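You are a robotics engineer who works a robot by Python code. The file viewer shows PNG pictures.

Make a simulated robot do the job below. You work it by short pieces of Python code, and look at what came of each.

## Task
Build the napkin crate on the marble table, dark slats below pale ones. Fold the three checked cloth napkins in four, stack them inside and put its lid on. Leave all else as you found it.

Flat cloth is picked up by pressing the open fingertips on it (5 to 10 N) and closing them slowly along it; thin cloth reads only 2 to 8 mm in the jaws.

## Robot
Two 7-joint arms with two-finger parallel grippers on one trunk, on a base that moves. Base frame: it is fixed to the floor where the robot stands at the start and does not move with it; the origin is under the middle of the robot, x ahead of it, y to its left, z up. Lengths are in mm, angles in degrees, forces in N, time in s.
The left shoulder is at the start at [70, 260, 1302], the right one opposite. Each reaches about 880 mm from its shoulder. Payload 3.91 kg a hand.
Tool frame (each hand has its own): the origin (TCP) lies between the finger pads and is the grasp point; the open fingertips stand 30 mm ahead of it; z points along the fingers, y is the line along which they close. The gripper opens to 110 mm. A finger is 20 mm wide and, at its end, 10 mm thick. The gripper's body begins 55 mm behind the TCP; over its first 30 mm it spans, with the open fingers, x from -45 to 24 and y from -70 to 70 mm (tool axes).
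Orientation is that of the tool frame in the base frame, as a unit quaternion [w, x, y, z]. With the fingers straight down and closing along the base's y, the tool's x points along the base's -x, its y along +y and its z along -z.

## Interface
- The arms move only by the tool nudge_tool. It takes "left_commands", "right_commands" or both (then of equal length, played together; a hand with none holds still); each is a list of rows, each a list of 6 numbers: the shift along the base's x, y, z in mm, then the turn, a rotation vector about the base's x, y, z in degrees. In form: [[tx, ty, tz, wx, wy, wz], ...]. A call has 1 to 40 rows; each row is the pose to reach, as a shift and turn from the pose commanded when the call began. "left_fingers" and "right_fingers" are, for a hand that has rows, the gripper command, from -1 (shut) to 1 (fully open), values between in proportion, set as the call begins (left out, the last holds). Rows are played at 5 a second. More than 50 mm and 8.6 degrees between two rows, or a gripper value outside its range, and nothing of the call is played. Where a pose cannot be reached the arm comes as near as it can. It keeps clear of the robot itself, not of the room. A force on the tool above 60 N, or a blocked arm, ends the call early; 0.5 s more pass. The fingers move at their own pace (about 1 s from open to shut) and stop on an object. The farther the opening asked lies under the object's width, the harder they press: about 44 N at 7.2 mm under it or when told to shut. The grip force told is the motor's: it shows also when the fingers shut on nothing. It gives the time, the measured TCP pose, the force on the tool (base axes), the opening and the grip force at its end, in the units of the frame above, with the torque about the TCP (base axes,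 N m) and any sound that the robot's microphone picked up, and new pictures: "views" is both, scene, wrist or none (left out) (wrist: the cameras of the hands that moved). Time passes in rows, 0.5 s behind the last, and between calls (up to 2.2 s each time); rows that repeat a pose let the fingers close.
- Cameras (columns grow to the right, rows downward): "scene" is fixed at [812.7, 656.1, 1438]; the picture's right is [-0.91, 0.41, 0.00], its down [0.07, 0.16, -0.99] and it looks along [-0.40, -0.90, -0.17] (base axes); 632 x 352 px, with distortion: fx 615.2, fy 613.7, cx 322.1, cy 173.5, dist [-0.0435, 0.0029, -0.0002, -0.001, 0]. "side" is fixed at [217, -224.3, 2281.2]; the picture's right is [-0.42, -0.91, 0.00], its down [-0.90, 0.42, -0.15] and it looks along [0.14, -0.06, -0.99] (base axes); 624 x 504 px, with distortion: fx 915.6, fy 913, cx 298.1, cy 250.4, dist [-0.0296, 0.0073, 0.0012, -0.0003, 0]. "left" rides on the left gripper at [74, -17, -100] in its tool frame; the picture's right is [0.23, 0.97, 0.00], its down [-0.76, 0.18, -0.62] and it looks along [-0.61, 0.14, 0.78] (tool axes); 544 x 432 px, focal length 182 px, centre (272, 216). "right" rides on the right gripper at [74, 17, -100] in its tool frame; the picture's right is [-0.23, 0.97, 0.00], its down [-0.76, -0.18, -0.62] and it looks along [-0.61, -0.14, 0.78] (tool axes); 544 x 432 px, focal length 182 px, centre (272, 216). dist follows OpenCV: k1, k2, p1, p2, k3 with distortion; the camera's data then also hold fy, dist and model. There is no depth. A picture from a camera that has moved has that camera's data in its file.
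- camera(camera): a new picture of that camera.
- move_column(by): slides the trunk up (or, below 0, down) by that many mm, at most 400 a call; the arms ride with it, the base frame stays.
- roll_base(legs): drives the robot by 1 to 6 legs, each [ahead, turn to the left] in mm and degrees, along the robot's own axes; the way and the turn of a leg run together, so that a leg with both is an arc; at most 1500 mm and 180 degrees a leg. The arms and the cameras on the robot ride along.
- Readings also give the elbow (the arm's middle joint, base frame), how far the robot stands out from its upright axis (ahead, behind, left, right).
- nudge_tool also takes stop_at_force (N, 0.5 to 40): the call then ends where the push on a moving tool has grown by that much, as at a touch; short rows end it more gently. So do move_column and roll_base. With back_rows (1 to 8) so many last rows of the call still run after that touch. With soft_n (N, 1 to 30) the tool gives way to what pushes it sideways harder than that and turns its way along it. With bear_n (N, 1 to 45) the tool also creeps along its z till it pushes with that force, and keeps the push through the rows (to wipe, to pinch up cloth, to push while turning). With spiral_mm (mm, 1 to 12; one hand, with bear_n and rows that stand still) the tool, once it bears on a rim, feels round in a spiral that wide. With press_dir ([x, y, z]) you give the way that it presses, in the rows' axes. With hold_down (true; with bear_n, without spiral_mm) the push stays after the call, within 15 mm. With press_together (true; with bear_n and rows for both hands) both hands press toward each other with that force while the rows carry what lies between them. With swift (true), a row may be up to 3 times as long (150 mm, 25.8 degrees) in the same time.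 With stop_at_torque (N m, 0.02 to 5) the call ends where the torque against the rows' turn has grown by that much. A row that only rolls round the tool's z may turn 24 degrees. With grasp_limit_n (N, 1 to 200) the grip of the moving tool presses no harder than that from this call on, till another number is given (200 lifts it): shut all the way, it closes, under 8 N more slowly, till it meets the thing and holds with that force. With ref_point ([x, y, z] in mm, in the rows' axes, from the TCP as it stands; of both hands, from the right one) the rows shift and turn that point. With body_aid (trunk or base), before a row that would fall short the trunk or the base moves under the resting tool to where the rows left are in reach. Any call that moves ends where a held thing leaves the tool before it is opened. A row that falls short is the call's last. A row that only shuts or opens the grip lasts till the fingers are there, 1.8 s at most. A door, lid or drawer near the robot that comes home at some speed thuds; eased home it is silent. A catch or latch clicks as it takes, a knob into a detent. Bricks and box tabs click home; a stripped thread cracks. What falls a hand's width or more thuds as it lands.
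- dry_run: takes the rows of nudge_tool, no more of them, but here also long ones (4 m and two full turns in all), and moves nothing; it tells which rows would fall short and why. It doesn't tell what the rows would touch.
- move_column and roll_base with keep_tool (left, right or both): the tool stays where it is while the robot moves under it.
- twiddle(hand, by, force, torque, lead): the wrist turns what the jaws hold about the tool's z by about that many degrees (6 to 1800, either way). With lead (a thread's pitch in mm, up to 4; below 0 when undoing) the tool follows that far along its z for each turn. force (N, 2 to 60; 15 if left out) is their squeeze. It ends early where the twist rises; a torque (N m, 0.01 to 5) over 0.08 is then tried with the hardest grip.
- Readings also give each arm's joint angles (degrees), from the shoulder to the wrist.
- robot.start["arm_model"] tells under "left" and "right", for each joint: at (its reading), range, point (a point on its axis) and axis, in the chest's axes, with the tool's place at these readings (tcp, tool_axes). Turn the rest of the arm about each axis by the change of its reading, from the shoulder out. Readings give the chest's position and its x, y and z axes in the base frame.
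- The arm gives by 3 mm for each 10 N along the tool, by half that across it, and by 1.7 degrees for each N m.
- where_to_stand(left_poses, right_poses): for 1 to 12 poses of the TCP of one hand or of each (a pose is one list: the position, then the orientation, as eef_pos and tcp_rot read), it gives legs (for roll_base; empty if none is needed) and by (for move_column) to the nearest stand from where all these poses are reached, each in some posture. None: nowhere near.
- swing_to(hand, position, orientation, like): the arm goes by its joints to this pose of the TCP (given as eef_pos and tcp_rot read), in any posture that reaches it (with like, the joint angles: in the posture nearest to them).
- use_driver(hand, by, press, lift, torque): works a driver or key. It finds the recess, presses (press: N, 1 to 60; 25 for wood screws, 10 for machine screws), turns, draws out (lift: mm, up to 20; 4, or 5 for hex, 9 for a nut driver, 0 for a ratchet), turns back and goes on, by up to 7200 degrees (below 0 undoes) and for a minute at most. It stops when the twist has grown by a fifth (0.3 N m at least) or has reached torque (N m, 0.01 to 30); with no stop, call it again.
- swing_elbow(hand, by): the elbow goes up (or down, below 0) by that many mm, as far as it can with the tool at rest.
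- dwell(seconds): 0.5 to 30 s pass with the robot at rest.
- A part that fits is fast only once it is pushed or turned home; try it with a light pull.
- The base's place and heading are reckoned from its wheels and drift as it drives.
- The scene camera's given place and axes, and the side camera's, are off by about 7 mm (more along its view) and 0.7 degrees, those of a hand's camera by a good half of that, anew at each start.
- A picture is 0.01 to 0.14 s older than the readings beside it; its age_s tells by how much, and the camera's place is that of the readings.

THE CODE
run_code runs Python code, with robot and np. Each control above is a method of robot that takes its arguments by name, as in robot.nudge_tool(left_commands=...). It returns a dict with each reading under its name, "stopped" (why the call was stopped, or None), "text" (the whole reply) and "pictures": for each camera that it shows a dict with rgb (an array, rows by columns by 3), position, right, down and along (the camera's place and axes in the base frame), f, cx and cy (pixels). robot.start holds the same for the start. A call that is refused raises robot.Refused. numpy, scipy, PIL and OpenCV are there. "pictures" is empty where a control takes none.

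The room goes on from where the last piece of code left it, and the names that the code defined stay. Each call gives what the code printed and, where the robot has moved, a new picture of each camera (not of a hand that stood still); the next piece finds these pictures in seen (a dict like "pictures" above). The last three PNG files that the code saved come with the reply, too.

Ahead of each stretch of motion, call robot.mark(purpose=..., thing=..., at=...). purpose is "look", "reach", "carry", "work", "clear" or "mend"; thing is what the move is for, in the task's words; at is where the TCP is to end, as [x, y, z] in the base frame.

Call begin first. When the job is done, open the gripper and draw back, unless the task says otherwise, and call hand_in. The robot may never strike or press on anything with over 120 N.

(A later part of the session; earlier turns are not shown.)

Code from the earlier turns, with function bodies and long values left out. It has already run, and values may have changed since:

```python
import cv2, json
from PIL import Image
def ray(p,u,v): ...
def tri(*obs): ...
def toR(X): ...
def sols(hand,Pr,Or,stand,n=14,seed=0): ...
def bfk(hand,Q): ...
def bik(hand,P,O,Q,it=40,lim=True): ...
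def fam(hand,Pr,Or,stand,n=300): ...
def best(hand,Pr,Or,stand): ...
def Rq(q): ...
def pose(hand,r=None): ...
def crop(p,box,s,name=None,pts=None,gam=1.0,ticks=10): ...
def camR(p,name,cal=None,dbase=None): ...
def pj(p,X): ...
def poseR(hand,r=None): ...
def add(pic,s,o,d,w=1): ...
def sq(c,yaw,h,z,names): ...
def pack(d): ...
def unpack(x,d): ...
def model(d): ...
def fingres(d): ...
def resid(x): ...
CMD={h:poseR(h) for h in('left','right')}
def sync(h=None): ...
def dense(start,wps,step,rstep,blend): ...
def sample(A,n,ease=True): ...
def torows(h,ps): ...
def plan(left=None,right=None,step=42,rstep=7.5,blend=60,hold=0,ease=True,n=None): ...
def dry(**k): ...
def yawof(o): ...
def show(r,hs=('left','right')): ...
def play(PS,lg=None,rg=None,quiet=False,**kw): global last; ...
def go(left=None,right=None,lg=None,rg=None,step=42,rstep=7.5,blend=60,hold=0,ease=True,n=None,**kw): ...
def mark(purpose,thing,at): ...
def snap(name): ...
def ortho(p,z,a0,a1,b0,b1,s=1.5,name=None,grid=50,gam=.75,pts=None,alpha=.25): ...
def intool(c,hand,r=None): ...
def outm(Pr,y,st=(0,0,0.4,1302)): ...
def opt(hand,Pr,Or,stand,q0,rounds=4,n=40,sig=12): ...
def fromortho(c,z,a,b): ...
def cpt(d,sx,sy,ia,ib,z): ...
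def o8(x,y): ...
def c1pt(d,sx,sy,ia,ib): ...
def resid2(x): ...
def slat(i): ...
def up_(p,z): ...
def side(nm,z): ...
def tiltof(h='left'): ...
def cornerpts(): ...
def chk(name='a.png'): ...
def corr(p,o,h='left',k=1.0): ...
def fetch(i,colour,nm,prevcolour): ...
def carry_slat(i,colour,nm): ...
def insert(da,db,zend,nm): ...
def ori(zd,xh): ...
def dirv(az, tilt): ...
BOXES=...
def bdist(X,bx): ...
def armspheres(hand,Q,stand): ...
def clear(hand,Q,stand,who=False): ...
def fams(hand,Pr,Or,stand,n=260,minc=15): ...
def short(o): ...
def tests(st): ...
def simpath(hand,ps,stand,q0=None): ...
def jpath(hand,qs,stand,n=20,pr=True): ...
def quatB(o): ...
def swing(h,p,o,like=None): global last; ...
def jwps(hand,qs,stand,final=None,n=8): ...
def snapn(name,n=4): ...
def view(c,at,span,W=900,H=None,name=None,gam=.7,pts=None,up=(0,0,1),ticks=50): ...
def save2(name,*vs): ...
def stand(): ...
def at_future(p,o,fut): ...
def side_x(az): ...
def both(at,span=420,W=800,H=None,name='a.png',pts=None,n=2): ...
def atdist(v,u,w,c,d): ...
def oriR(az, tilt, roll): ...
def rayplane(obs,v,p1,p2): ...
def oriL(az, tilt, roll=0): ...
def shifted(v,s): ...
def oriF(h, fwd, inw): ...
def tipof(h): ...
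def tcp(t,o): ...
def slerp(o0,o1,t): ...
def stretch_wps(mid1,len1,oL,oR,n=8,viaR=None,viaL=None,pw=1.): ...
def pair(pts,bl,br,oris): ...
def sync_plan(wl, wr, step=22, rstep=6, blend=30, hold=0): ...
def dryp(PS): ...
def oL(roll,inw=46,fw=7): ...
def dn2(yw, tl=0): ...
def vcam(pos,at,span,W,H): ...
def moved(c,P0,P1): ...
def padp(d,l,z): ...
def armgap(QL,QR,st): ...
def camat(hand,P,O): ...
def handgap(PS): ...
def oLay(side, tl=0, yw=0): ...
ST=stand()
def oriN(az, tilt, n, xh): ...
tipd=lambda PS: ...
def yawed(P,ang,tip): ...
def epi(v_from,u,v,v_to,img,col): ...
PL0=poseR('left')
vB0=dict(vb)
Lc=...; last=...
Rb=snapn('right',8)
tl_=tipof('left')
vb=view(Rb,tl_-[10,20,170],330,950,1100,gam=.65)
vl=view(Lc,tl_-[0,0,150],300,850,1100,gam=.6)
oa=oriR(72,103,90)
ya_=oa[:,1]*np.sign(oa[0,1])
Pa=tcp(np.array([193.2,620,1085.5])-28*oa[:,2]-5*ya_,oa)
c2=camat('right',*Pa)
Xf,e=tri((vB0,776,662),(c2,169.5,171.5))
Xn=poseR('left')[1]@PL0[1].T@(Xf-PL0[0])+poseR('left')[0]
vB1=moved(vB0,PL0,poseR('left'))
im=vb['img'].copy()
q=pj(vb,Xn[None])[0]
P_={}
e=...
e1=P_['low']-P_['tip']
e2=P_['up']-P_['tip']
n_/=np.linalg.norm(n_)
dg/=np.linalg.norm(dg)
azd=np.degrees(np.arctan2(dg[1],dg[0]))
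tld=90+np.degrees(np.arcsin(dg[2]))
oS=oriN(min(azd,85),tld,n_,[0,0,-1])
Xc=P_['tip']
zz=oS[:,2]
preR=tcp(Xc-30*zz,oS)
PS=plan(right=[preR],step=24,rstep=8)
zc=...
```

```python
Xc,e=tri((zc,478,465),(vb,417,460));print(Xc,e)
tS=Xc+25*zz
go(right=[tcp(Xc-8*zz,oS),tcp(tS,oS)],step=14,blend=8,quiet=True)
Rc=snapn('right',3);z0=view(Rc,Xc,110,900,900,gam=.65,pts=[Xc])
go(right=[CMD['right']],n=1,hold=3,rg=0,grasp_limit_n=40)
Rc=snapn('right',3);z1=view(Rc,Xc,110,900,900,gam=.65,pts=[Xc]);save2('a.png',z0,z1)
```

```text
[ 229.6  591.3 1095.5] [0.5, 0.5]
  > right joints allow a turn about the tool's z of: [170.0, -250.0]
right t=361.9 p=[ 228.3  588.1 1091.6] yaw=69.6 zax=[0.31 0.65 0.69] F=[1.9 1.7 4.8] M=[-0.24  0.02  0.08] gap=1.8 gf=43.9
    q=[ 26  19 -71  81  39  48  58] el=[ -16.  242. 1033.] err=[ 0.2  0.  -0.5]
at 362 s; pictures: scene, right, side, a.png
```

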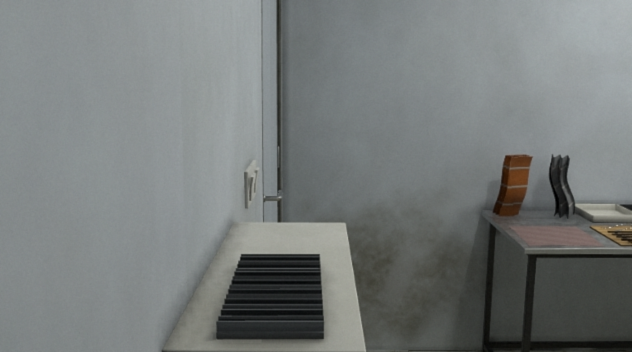

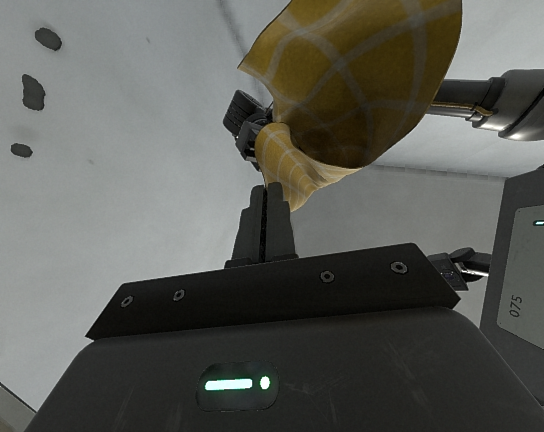

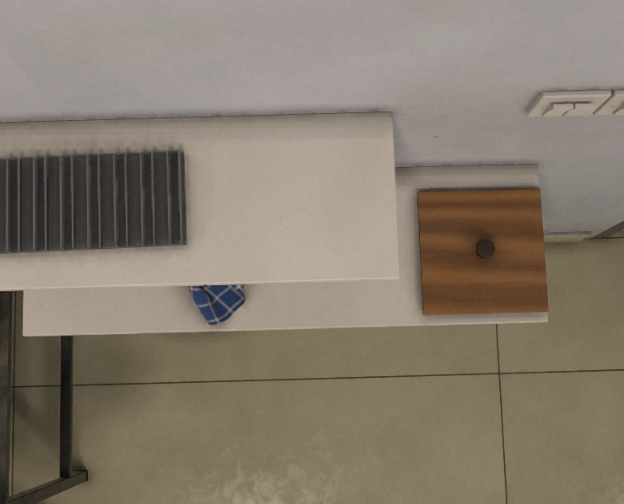

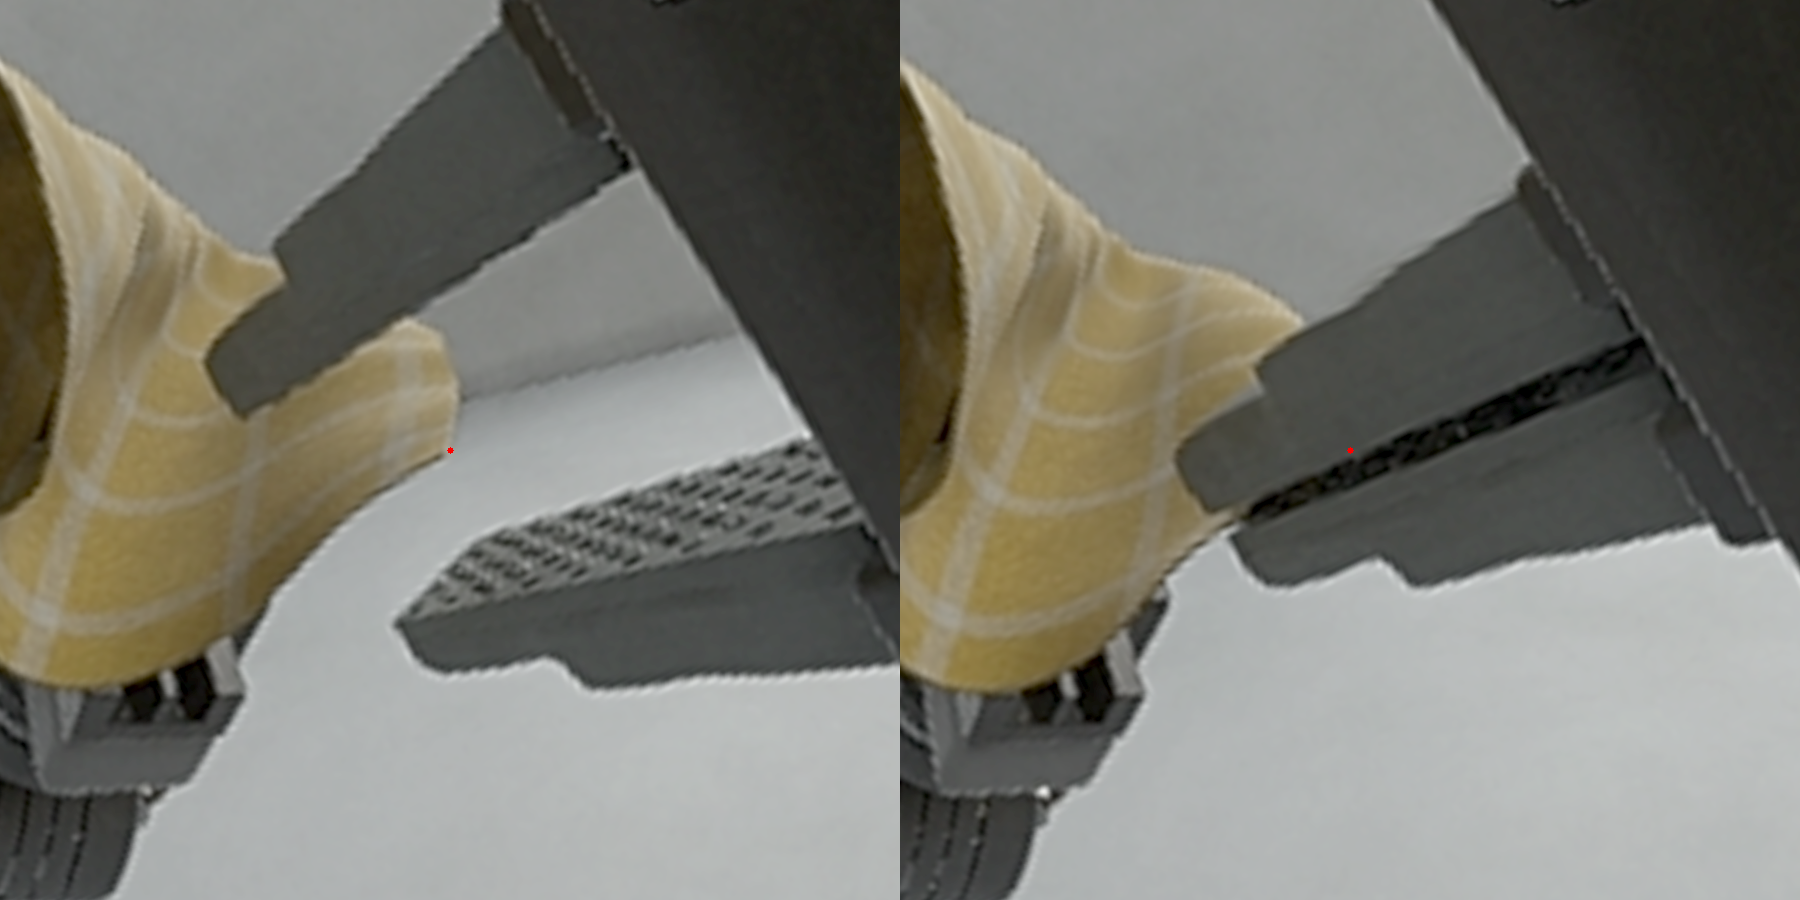

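```python
tl_=tipof('left');tr_=tipof('right')
wl=[tcp([250,675,1205],oriL(-112,66,118)),tcp([280,675,1130],oriL(-90,57,85)),tcp([305,665,1065],oriL(-70,50,55))]
wr=[tcp([245,575,1105],oriR(66,108,88)),tcp([278,530,1085],oriR(64,80,80)),tcp([305,500,1065],oriF('right',35,35))]
PS=sync_plan(wl,wr,step=26,rstep=7.5,blend=30)
print(tipd(PS),handgap(PS));ok=dryp(PS);QQ={h:simpath(h,PS[h],ST) for h in PS}
for h in PS: print(QQ[h][::3].round().astype(int),QQ[h][-1].round(),clear(h,QQ[h][:,:7],ST,True))
```

```text
[146, 142, 139, 139, 140, 139, 140, 143, 149, 151, 152, 153, 155, 158, 161, 163, 164] [116, 112, 111, 112, 114, 114, 114, 117, 122, 125, 125, 126, 127, 128, 131, 132, 133]
17 rows: every row is in reach
[[ 100   17 -109   64  -52   89   82    0]
 [  91   30  -92   79  -51   62   77    0]
 [  87   37  -90   90  -43   42   69    0]
 [  84   40  -92   96  -35   24   57    0]
 [  83   39  -95   99  -33   13   50    0]
 [  81   38  -97  101  -30    2   43    0]] [ 81.  37. -97. 101. -30.   1.  42.   0.] {}
[[ 28  22 -73  84  38  44  56   0]
 [ 35  34 -80  98  29  26  49   0]
 [ 44  44 -83 107  17  10  47   0]
 [ 56  50 -86 112   0  -3  49   0]
 [ 68  49 -90 114 -16 -14  45   0]
 [ 77  44 -93 115 -31 -24  45   0]] [ 78.  44. -94. 115. -33. -25.  45.   0.] {}
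at 362 s; pictures: scene, side
```

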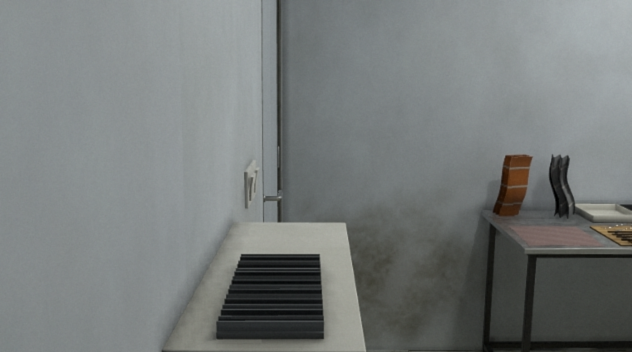

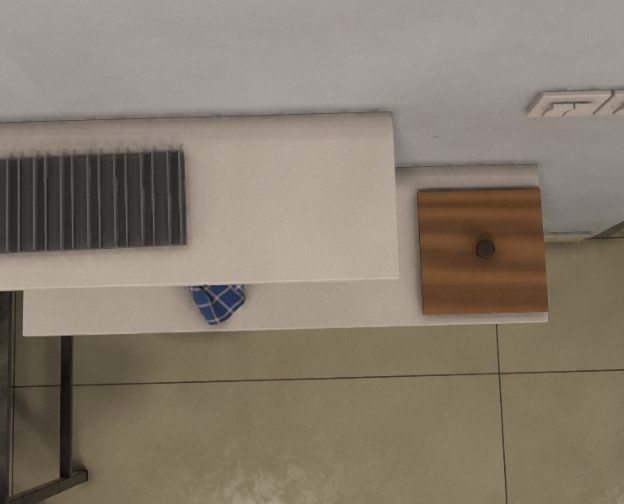

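```python
wl[-1]=tcp([305,662,1075],oriL(-70,50,55));wr[-1]=tcp([305,497,1075],oriF('right',35,35))
PS=sync_plan(wl,wr,step=26,rstep=7.5,blend=30)
mark('work','yellow napkin',wl[-1][0])
play(PS)
Rc=snapn('right',4);Lc=snapn('left',4)
v1=view(Lc,[305,620,1010],300,900,1000,gam=.6);v2=view(Rc,[305,560,1000],300,900,1000,gam=.65);save2('a.png',v1,v2)
```

```text
> left joints allow a turn about the tool's z of: [230.0, -140.0]
  > right joints allow a turn about the tool's z of: [130.0, -220.0]
left t=365.8 p=[ 296.8  684.2 1093.5] yaw=-94.2 zax=[ 0.26 -0.72 -0.64] F=[-0.3  0.6 -0.4] M=[-0.09  0.    0.  ] gap=1.8 gf=43.8
    q=[ 83  38 -98 102 -29   1  44] el=[  98. 1067. 1315.] err=[-0.4  0.6 -0.8]
right t=365.8 p=[ 291.3  479.2 1095.2] yaw=89.6 zax=[ 0.47  0.58 -0.67] F=[-0.5  0.3  0.8] M=[-0.06  0.04 -0.09] gap=1.8 gf=44.3
    q=[ 80  44 -93 116 -35 -24  46] el=[ 103.   98. 1303.] err=[ 0.4 -0.6  0.1]
at 366 s; pictures: scene, right, left, side, a.png
```

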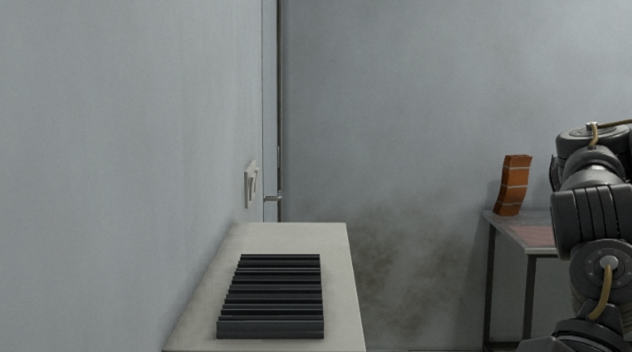

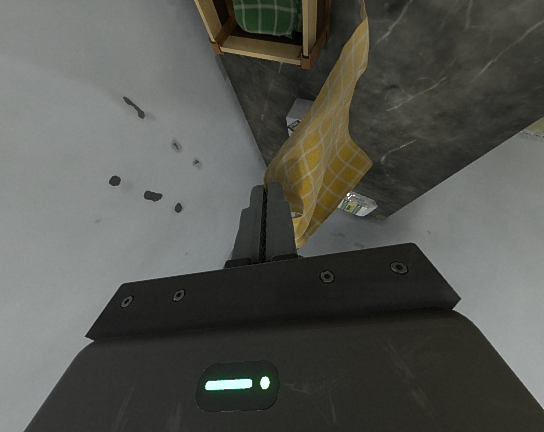

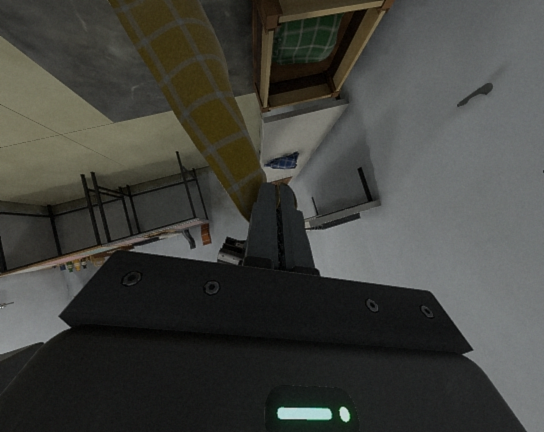

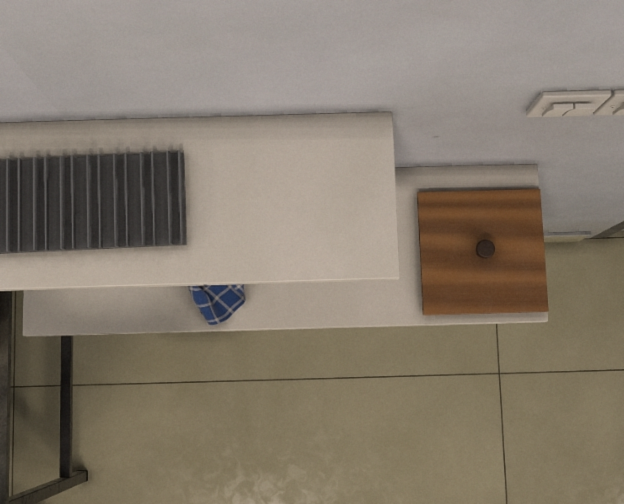

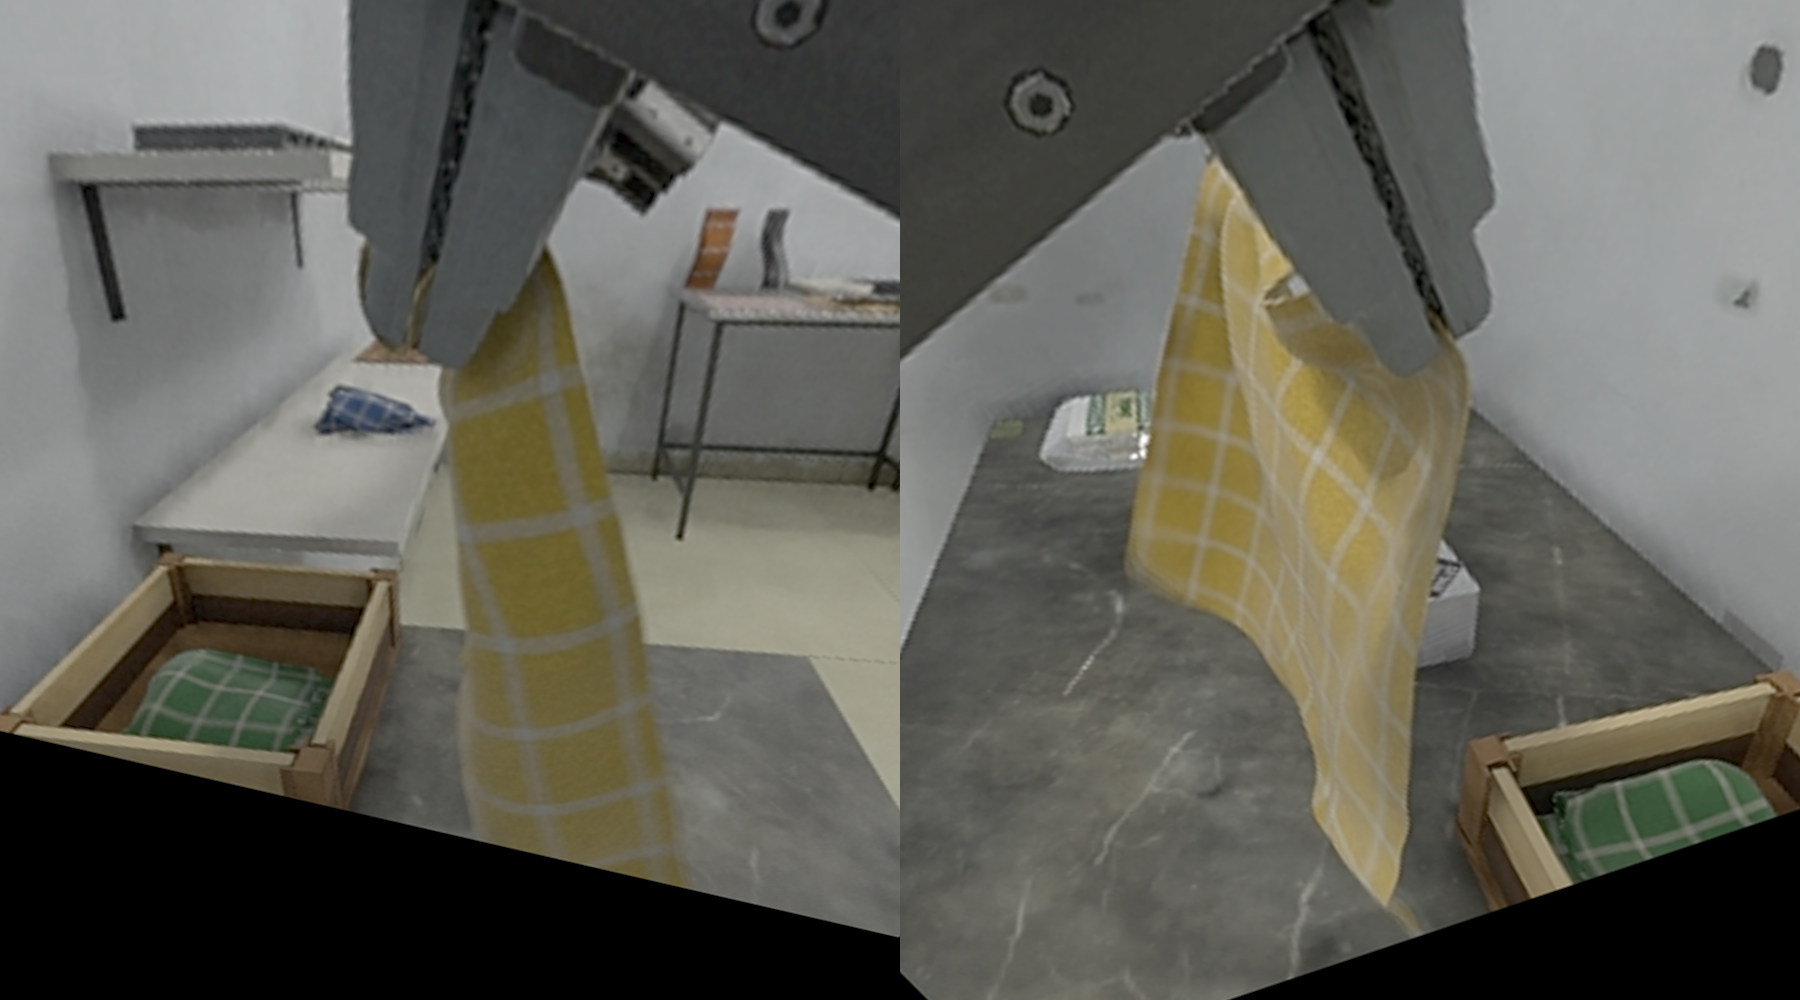

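```python
wl=[tcp([310,668,1062],oriL(-76,52,-15)),tcp([315,676,1045],oriL(-82,54,-88))]
wr=[tcp([310,492,1062],oriF('right',30,37)),tcp([315,486,1045],oriF('right',25,40))]
PS=sync_plan(wl,wr,step=26,rstep=8,blend=20)
print(handgap(PS));ok=dryp(PS);QQ={h:simpath(h,PS[h],ST) for h in PS}
for h in PS: print(QQ[h][-1].round(),clear(h,QQ[h][:,:7],ST,True))
if ok:
    mark('work','yellow napkin',wl[-1][0])
    play(PS)
    Rc=snapn('right',4);Lc=snapn('left',4)
    v1=view(Lc,[315,620,1020],220,900,1000,gam=.6,up=(1,0,0));v2=view(Rc,[315,560,970],300,900,1000,gam=.65);save2('a.png',v1,v2)
```

```text
[134, 135, 136, 138, 139, 140, 141, 143, 144, 145, 147, 148, 149, 151, 152, 154, 155, 157, 158, 159, 160]
21 rows: every row is in reach
[  92.   32. -126.   90.   -4.   22. -102.    0.] {}
[ 77.  44. -93. 105. -34.  -7.  45.   0.] {}
  > left joints allow a turn about the tool's z of: [80.0, -300.0]
  > right joints allow a turn about the tool's z of: [130.0, -230.0]
left t=372.9 p=[ 311.9  700.3 1062.3] yaw=99.2 zax=[ 0.11 -0.8  -0.59] F=[-0.6  0.7 -0.6] M=[-0.13 -0.03  0.08] gap=1.8 gf=44.0
    q=[  92   32 -126   90   -4   22 -102] el=[ 118. 1040. 1353.] err=[ 0.3  0.3 -0.3]
right t=372.9 p=[ 305.4  466.4 1065.9] yaw=89.6 zax=[ 0.33  0.65 -0.69] F=[-0.1  0.5  1.1] M=[-0.12  0.01 -0.08] gap=1.8 gf=44.3
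    q=[ 77  45 -92 106 -34  -8  44] el=[  99.   96. 1291.] err=[ 0.1 -0.4  0.1]
at 373 s; pictures: scene, right, left, side, a.png
```

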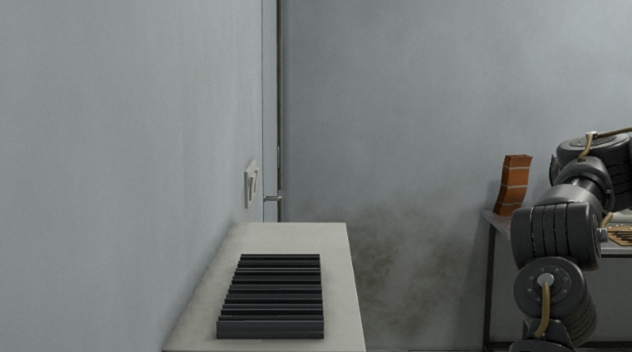

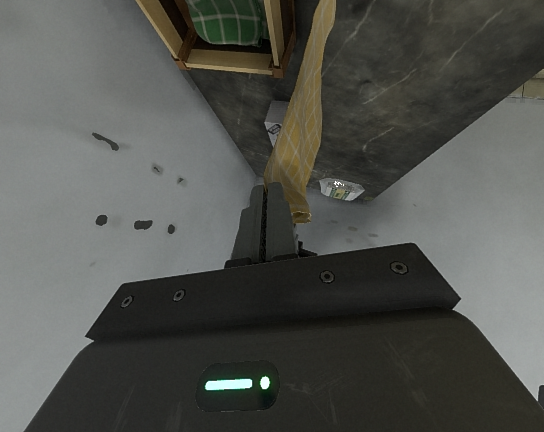

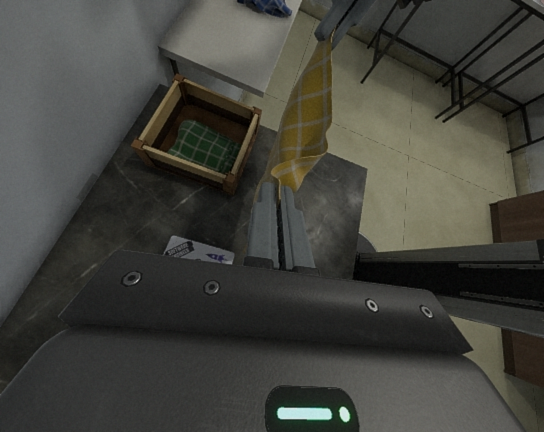

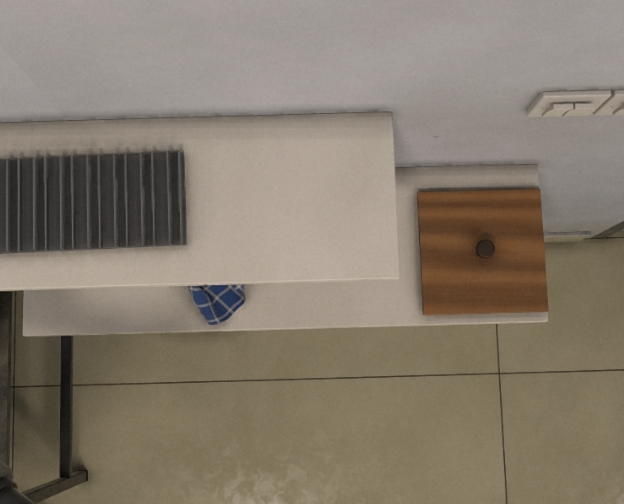

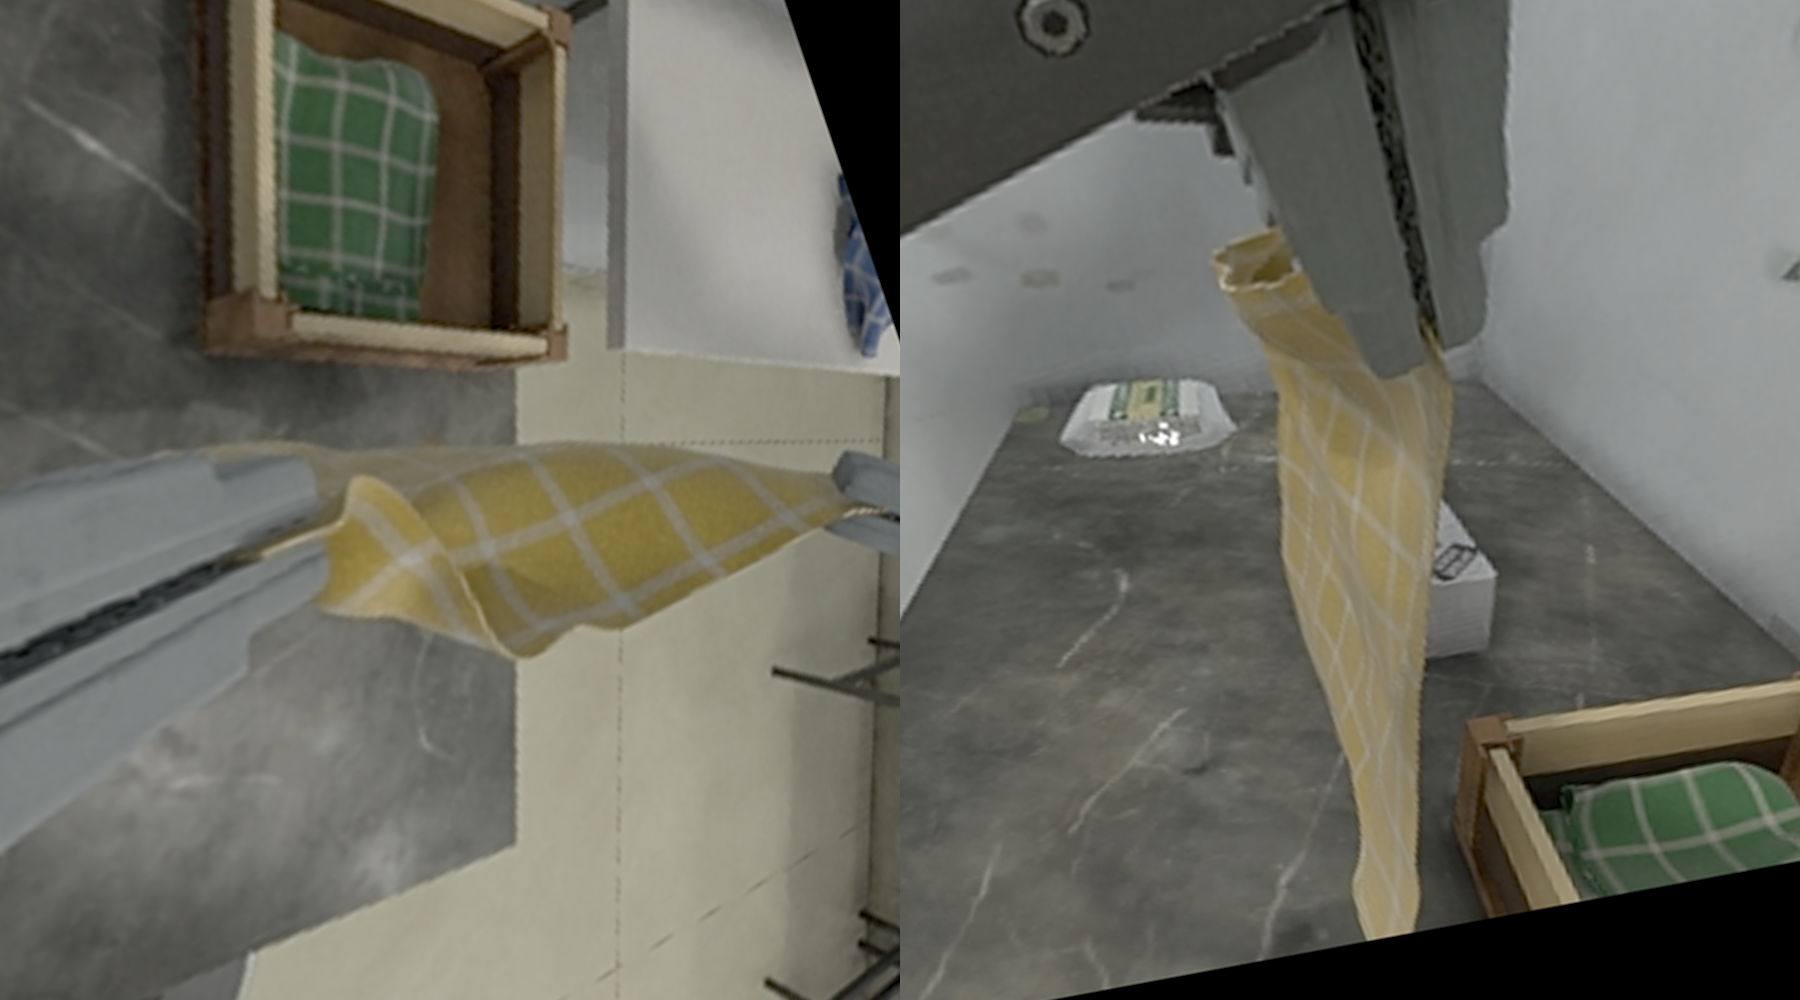

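```python
mark('work','yellow napkin',tcp([315,455,1045],oriF('right',25,40))[0])
f0=toR(last['right_wrist_force']);g0=toR(last['left_wrist_force'])
go(right=[tcp([315,448,1045],oriF('right',25,40))],n=12,ease=False,stop_at_force=2.0)
print(tipof('left')-tipof('right'),toR(last['right_wrist_force'])-f0,toR(last['left_wrist_force'])-g0)
Lc=snapn('left',4);Rc=snapn('right',4)
v1=view(Lc,[315,600,1020],260,900,800,gam=.6,up=(1,0,0));v2=view(Rc,[315,560,970],330,900,800,gam=.65);save2('a.png',v1,v2)
```

```text
STOPPED: stopped in row 11 (right hand): the force on the tool changed by as much as was asked; the commanded pose now lies on the row's line, as far along as the tool got
  > right joints allow a turn about the tool's z of: [130.0, -220.0]
  > stopped in row 11 (right hand): the force on the tool changed by as much as was asked; the commanded pose now lies on the row's line, as far along as the tool got
right t=376.1 p=[ 306.   439.9 1065.3] yaw=89.6 zax=[ 0.33  0.65 -0.69] F=[-0.4  2.1  0.5] M=[-0.02 -0.04 -0.07] gap=1.8 gf=44.0
    q=[ 78  48 -94 105 -33  -5  43] el=[  86.   79. 1296.] err=[ 0.8 11.2 -0.5]
[ -0.92 216.68   0.33] [-0.29  1.62 -0.6 ] [ 0.41 -1.9  -0.2 ]
at 376 s; pictures: scene, right, side, a.png
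```

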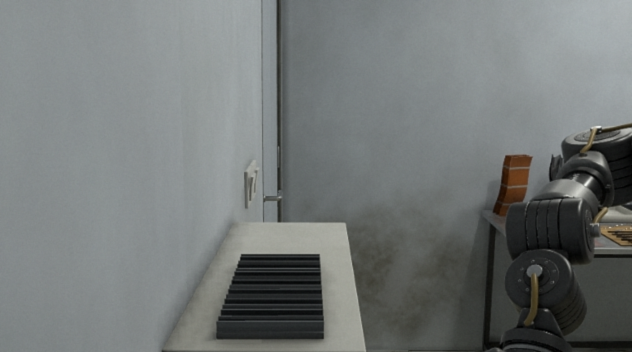

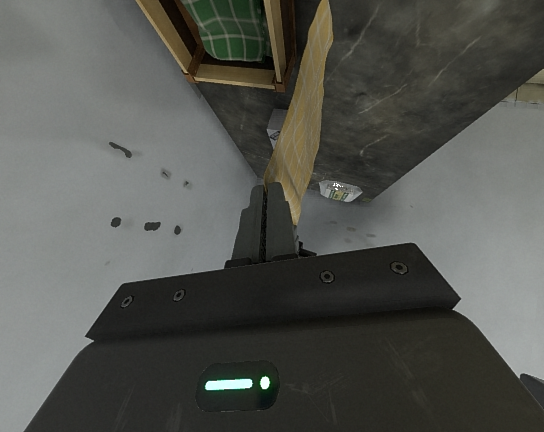

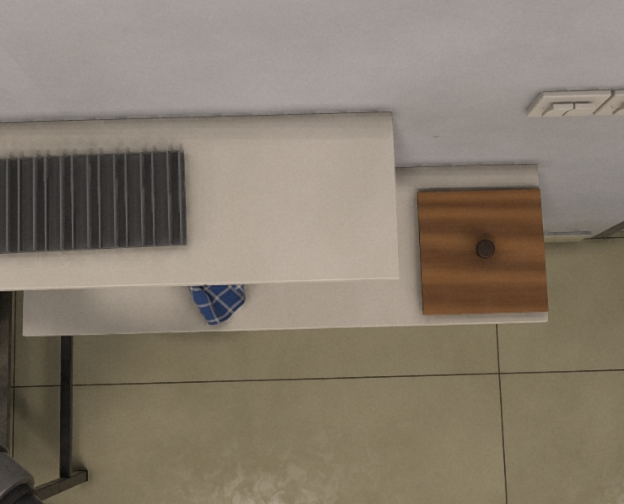

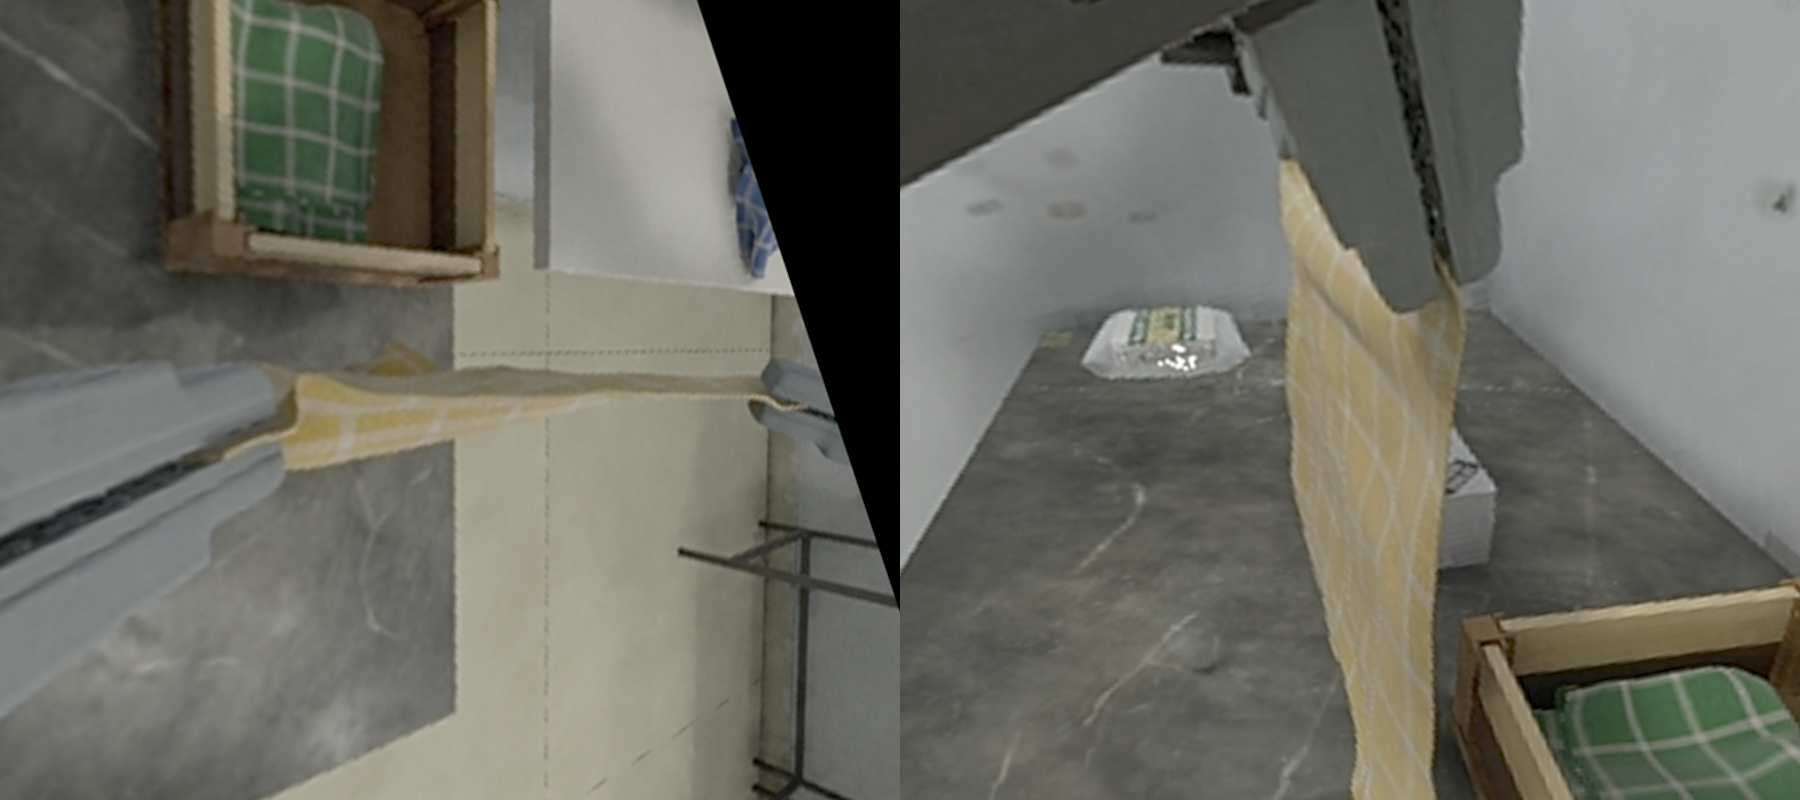

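```python
pts=[(324,1014),(303,986),(240,945),(178,895),(120,848)]
wl=[tcp([a_,675.5,z_-5],oriL(-82,54,-88+r_)) for (a_,z_),r_ in zip(pts,(0,0,0,0,0))]
wr=[tcp([a_,460,z_],oriF('right',f_,40)) for (a_,z_),f_ in zip(pts,(25,26,27,26,22))]
PS=sync_plan(wl,wr,step=20,rstep=7,blend=25)
ok=dryp(PS);QQ={h:simpath(h,PS[h],ST) for h in PS}
for h in PS: print(QQ[h][-1].round(),clear(h,QQ[h][:,:7],ST,True))
if ok:
    mark('work','yellow napkin',wl[-1][0])
    play(PS)
    Lc=snapn('left',4);Rc=snapn('right',4)
    i1=ortho(Lc,764,50,380,400,780,2.3,gam=.6);i2=ortho(Rc,764,50,380,400,780,2.3)
    Image.fromarray(np.hstack([i1,i2])).save('o.png')
```

```text
17 rows: every row is in reach
[  65.   35. -134.  100.   13.    1. -125.    0.] {}
[  46.   51. -104.  113.   -4.  -21.   18.    0.] {}
  > left joints allow a turn about the tool's z of: [50.0, -320.0]
  > right joints allow a turn about the tool's z of: [160.0, -200.0]
left t=380.0 p=[116.8 699.2 860.2] yaw=99.3 zax=[ 0.11 -0.8  -0.59] F=[-0.4 -0.6 -0.7] M=[-0.18 -0.02  0.04] gap=1.8 gf=44.0
    q=[  60   38 -123  100    4    2 -129] el=[  44. 1072. 1186.] err=[ 0.1 -0.3 -0.4]
right t=380.0 p=[110.4 439.8 869.4] yaw=90.1 zax=[ 0.28  0.64 -0.71] F=[-0.6  1.8  0.3] M=[-0.02 -0.08 -0.08] gap=1.8 gf=44.1
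    q=[  46   51 -104  114   -4  -22   18] el=[   2.   62. 1172.] err=[-1.  -0.9  0.1]
at 380 s; pictures: scene, right, left, side, o.png
```

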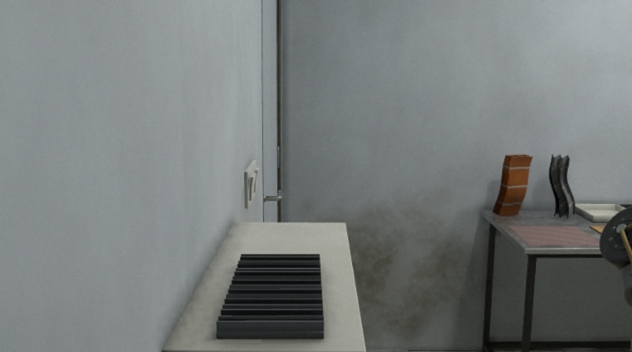

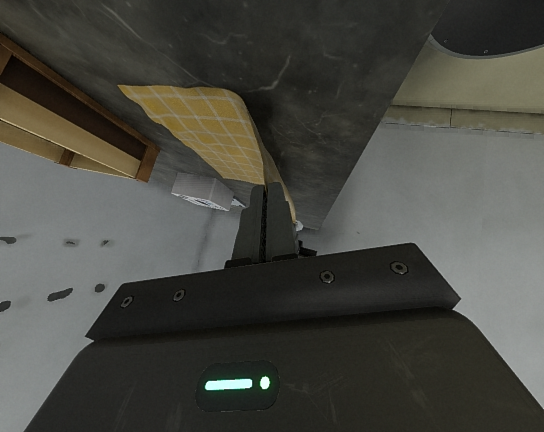

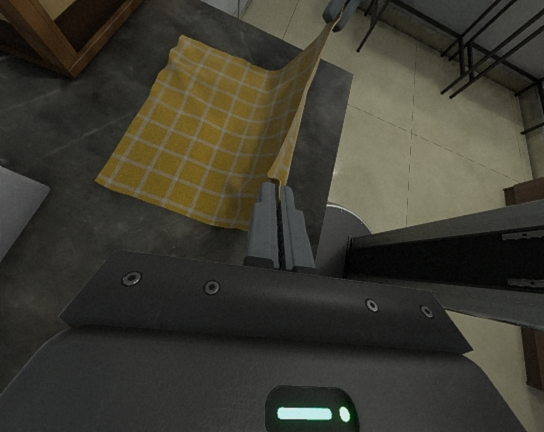

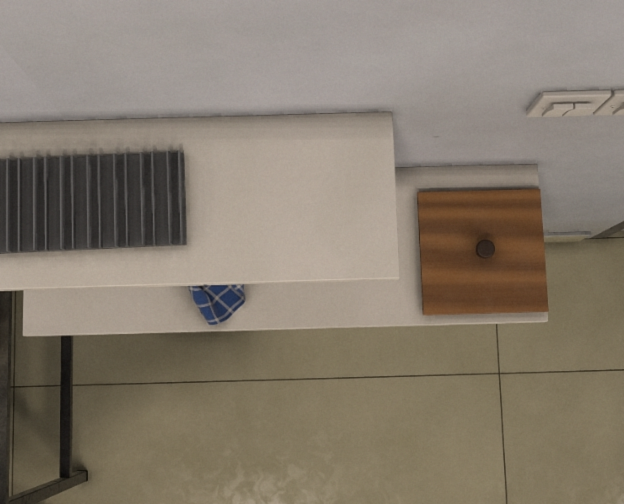

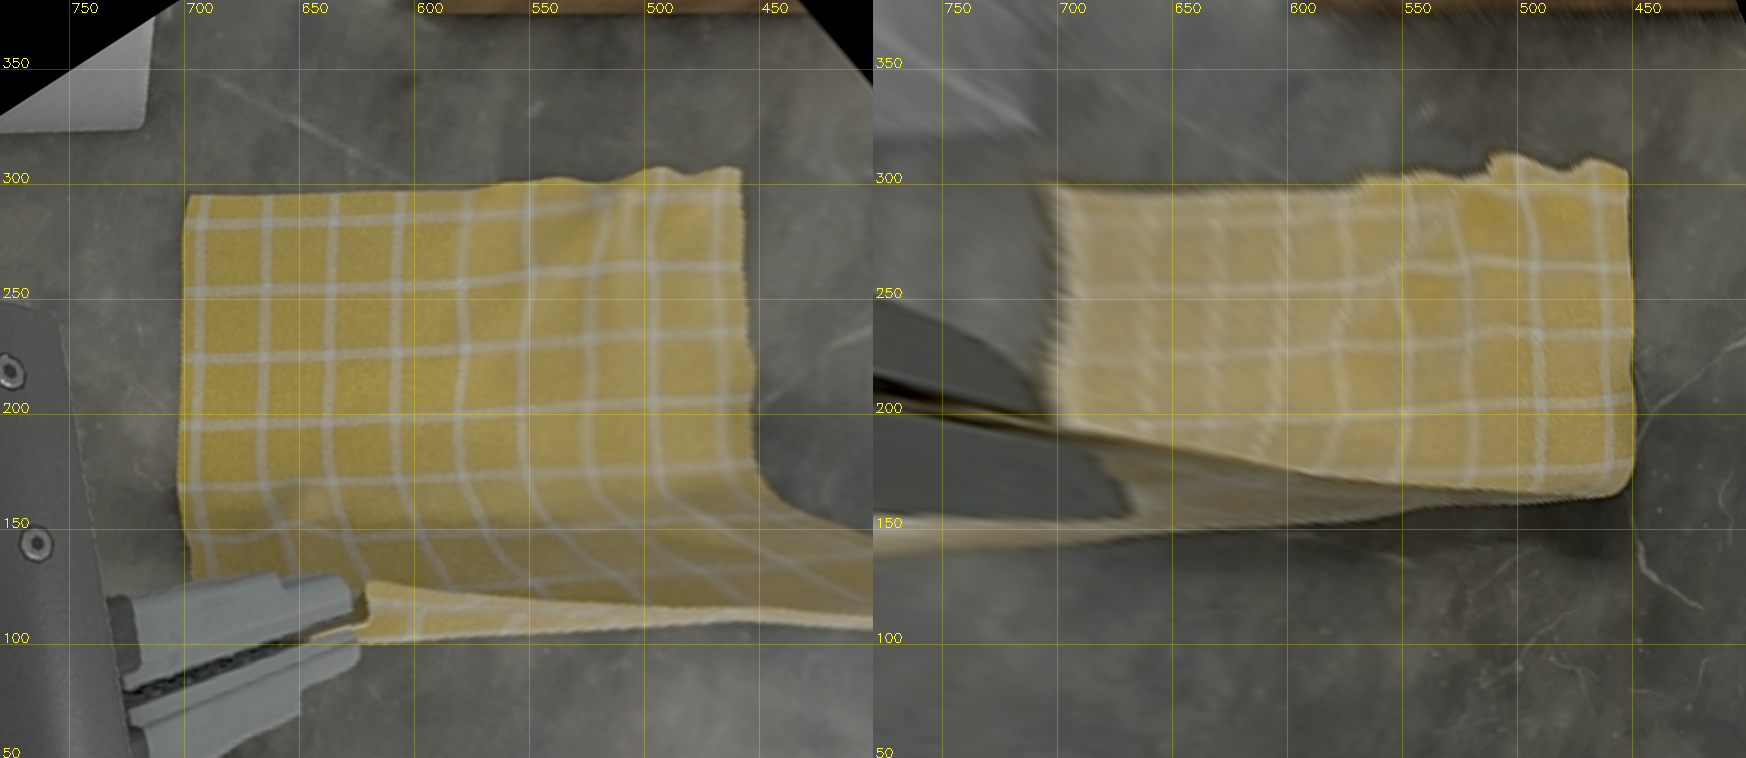

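```python
PL=[(78,843),(100,852),(121,858),(162,838),(198,810),(226,788),(240,781)];PR=[(80,848),(106,860),(130,868),(170,846),(205,815),(232,790),(243,779)]
RL=(-88,-84,-76,-58,-38,-20,-10);FR=(22,18,12,4,-4,-10,-13)
wl=[tcp([a_,675,z_],oriL(-81,t_,r_)) for (a_,z_),r_,t_ in zip(PL,RL,(54,54,54,53,51,49,48))]
wr=[tcp([a_,459.5,z_],oriF('right',f_,40)) for (a_,z_),f_ in zip(PR,FR)]
PS=sync_plan(wl,wr,step=16,rstep=7,blend=12)
ok=dryp(PS);QQ={h:simpath(h,PS[h],ST) for h in PS}
def handpts(h,P,O):
    sg=-1 if h=='left' else 1
    V=[[x,y,z] for x in(-45,24) for y in(-70,70) for z in(-55,-85)]+[[76+dx,17*sg+dy,-105+dz] for dx in(-18,18) for dy in(-18,18) for dz in(-18,18)]
    return P+np.array(V,float)@O.T
def handclear(h,ps): 
    X=np.concatenate([handpts(h,*p) for p in ps]);return {k:int(bdist(X,bx).min()) for k,bx in BOXES.items() if bdist(X,bx).min()<50}
for h in PS: print(QQ[h][-1].round(),handclear(h,PS[h]))
print(tipd(PS))
```

```text
18 rows: every row is in reach
[  54.   26. -105.   68.  -15.   16.  -55.    0.] {'table': 18, 'box': 5}
[  59.   24. -107.   55.  -35.   33.   42.    0.] {'table': 49, 'crate': 44}
[215, 215, 215, 215, 215, 215, 215, 215, 215, 215, 215, 215, 215, 215, 215, 215, 215, 215]
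at 380 s; pictures: scene, side
```

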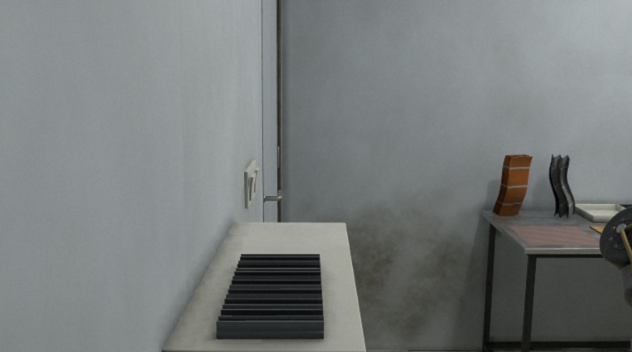

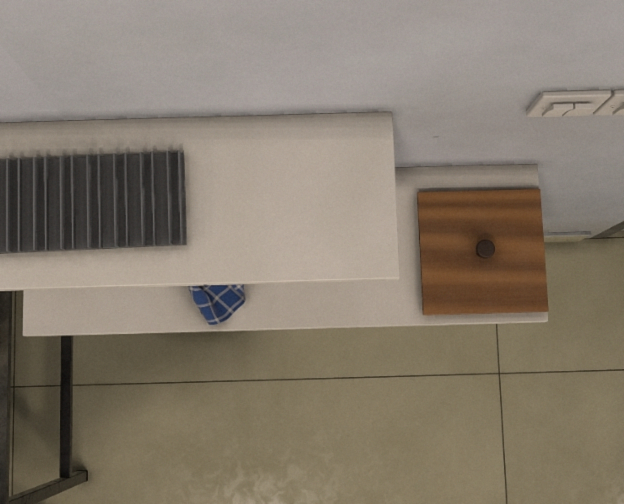

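```python
mark('work','yellow napkin',wl[0][0])
go(left=[tcp([74,675,843],oriL(-81,54,-88))],right=[tcp([76,459.5,848],oriF('right',22,40))],step=14)
Lc=snapn('left',4);Rc=snapn('right',4)
i1=ortho(Lc,764,30,330,400,780,2.3,gam=.6);i2=ortho(Rc,764,30,330,400,780,2.3)
Image.fromarray(np.hstack([i1,i2])).save('o.png')
```

```text
> left joints allow a turn about the tool's z of: [40.0, -320.0]
  > right joints allow a turn about the tool's z of: [160.0, -190.0]
left t=381.5 p=[ 70.4 699.2 860.2] yaw=100.3 zax=[ 0.13 -0.8  -0.59] F=[-0.2 -0.3 -0.6] M=[-0.17 -0.01  0.01] gap=1.8 gf=43.9
    q=[  56   41 -123  107    7   -4 -134] el=[  23. 1085. 1175.] err=[ 0.2  0.2 -0.4]
right t=381.5 p=[ 66.5 440.2 870. ] yaw=90.1 zax=[ 0.28  0.64 -0.71] F=[-0.2  1.8  0.7] M=[-0.07 -0.04 -0.07] gap=1.8 gf=44.0
    q=[  41   53 -104  119    1  -26   13] el=[ -21.   53. 1163.] err=[-0.9  0.   0.7]
at 382 s; pictures: scene, right, left, side, o.png
```

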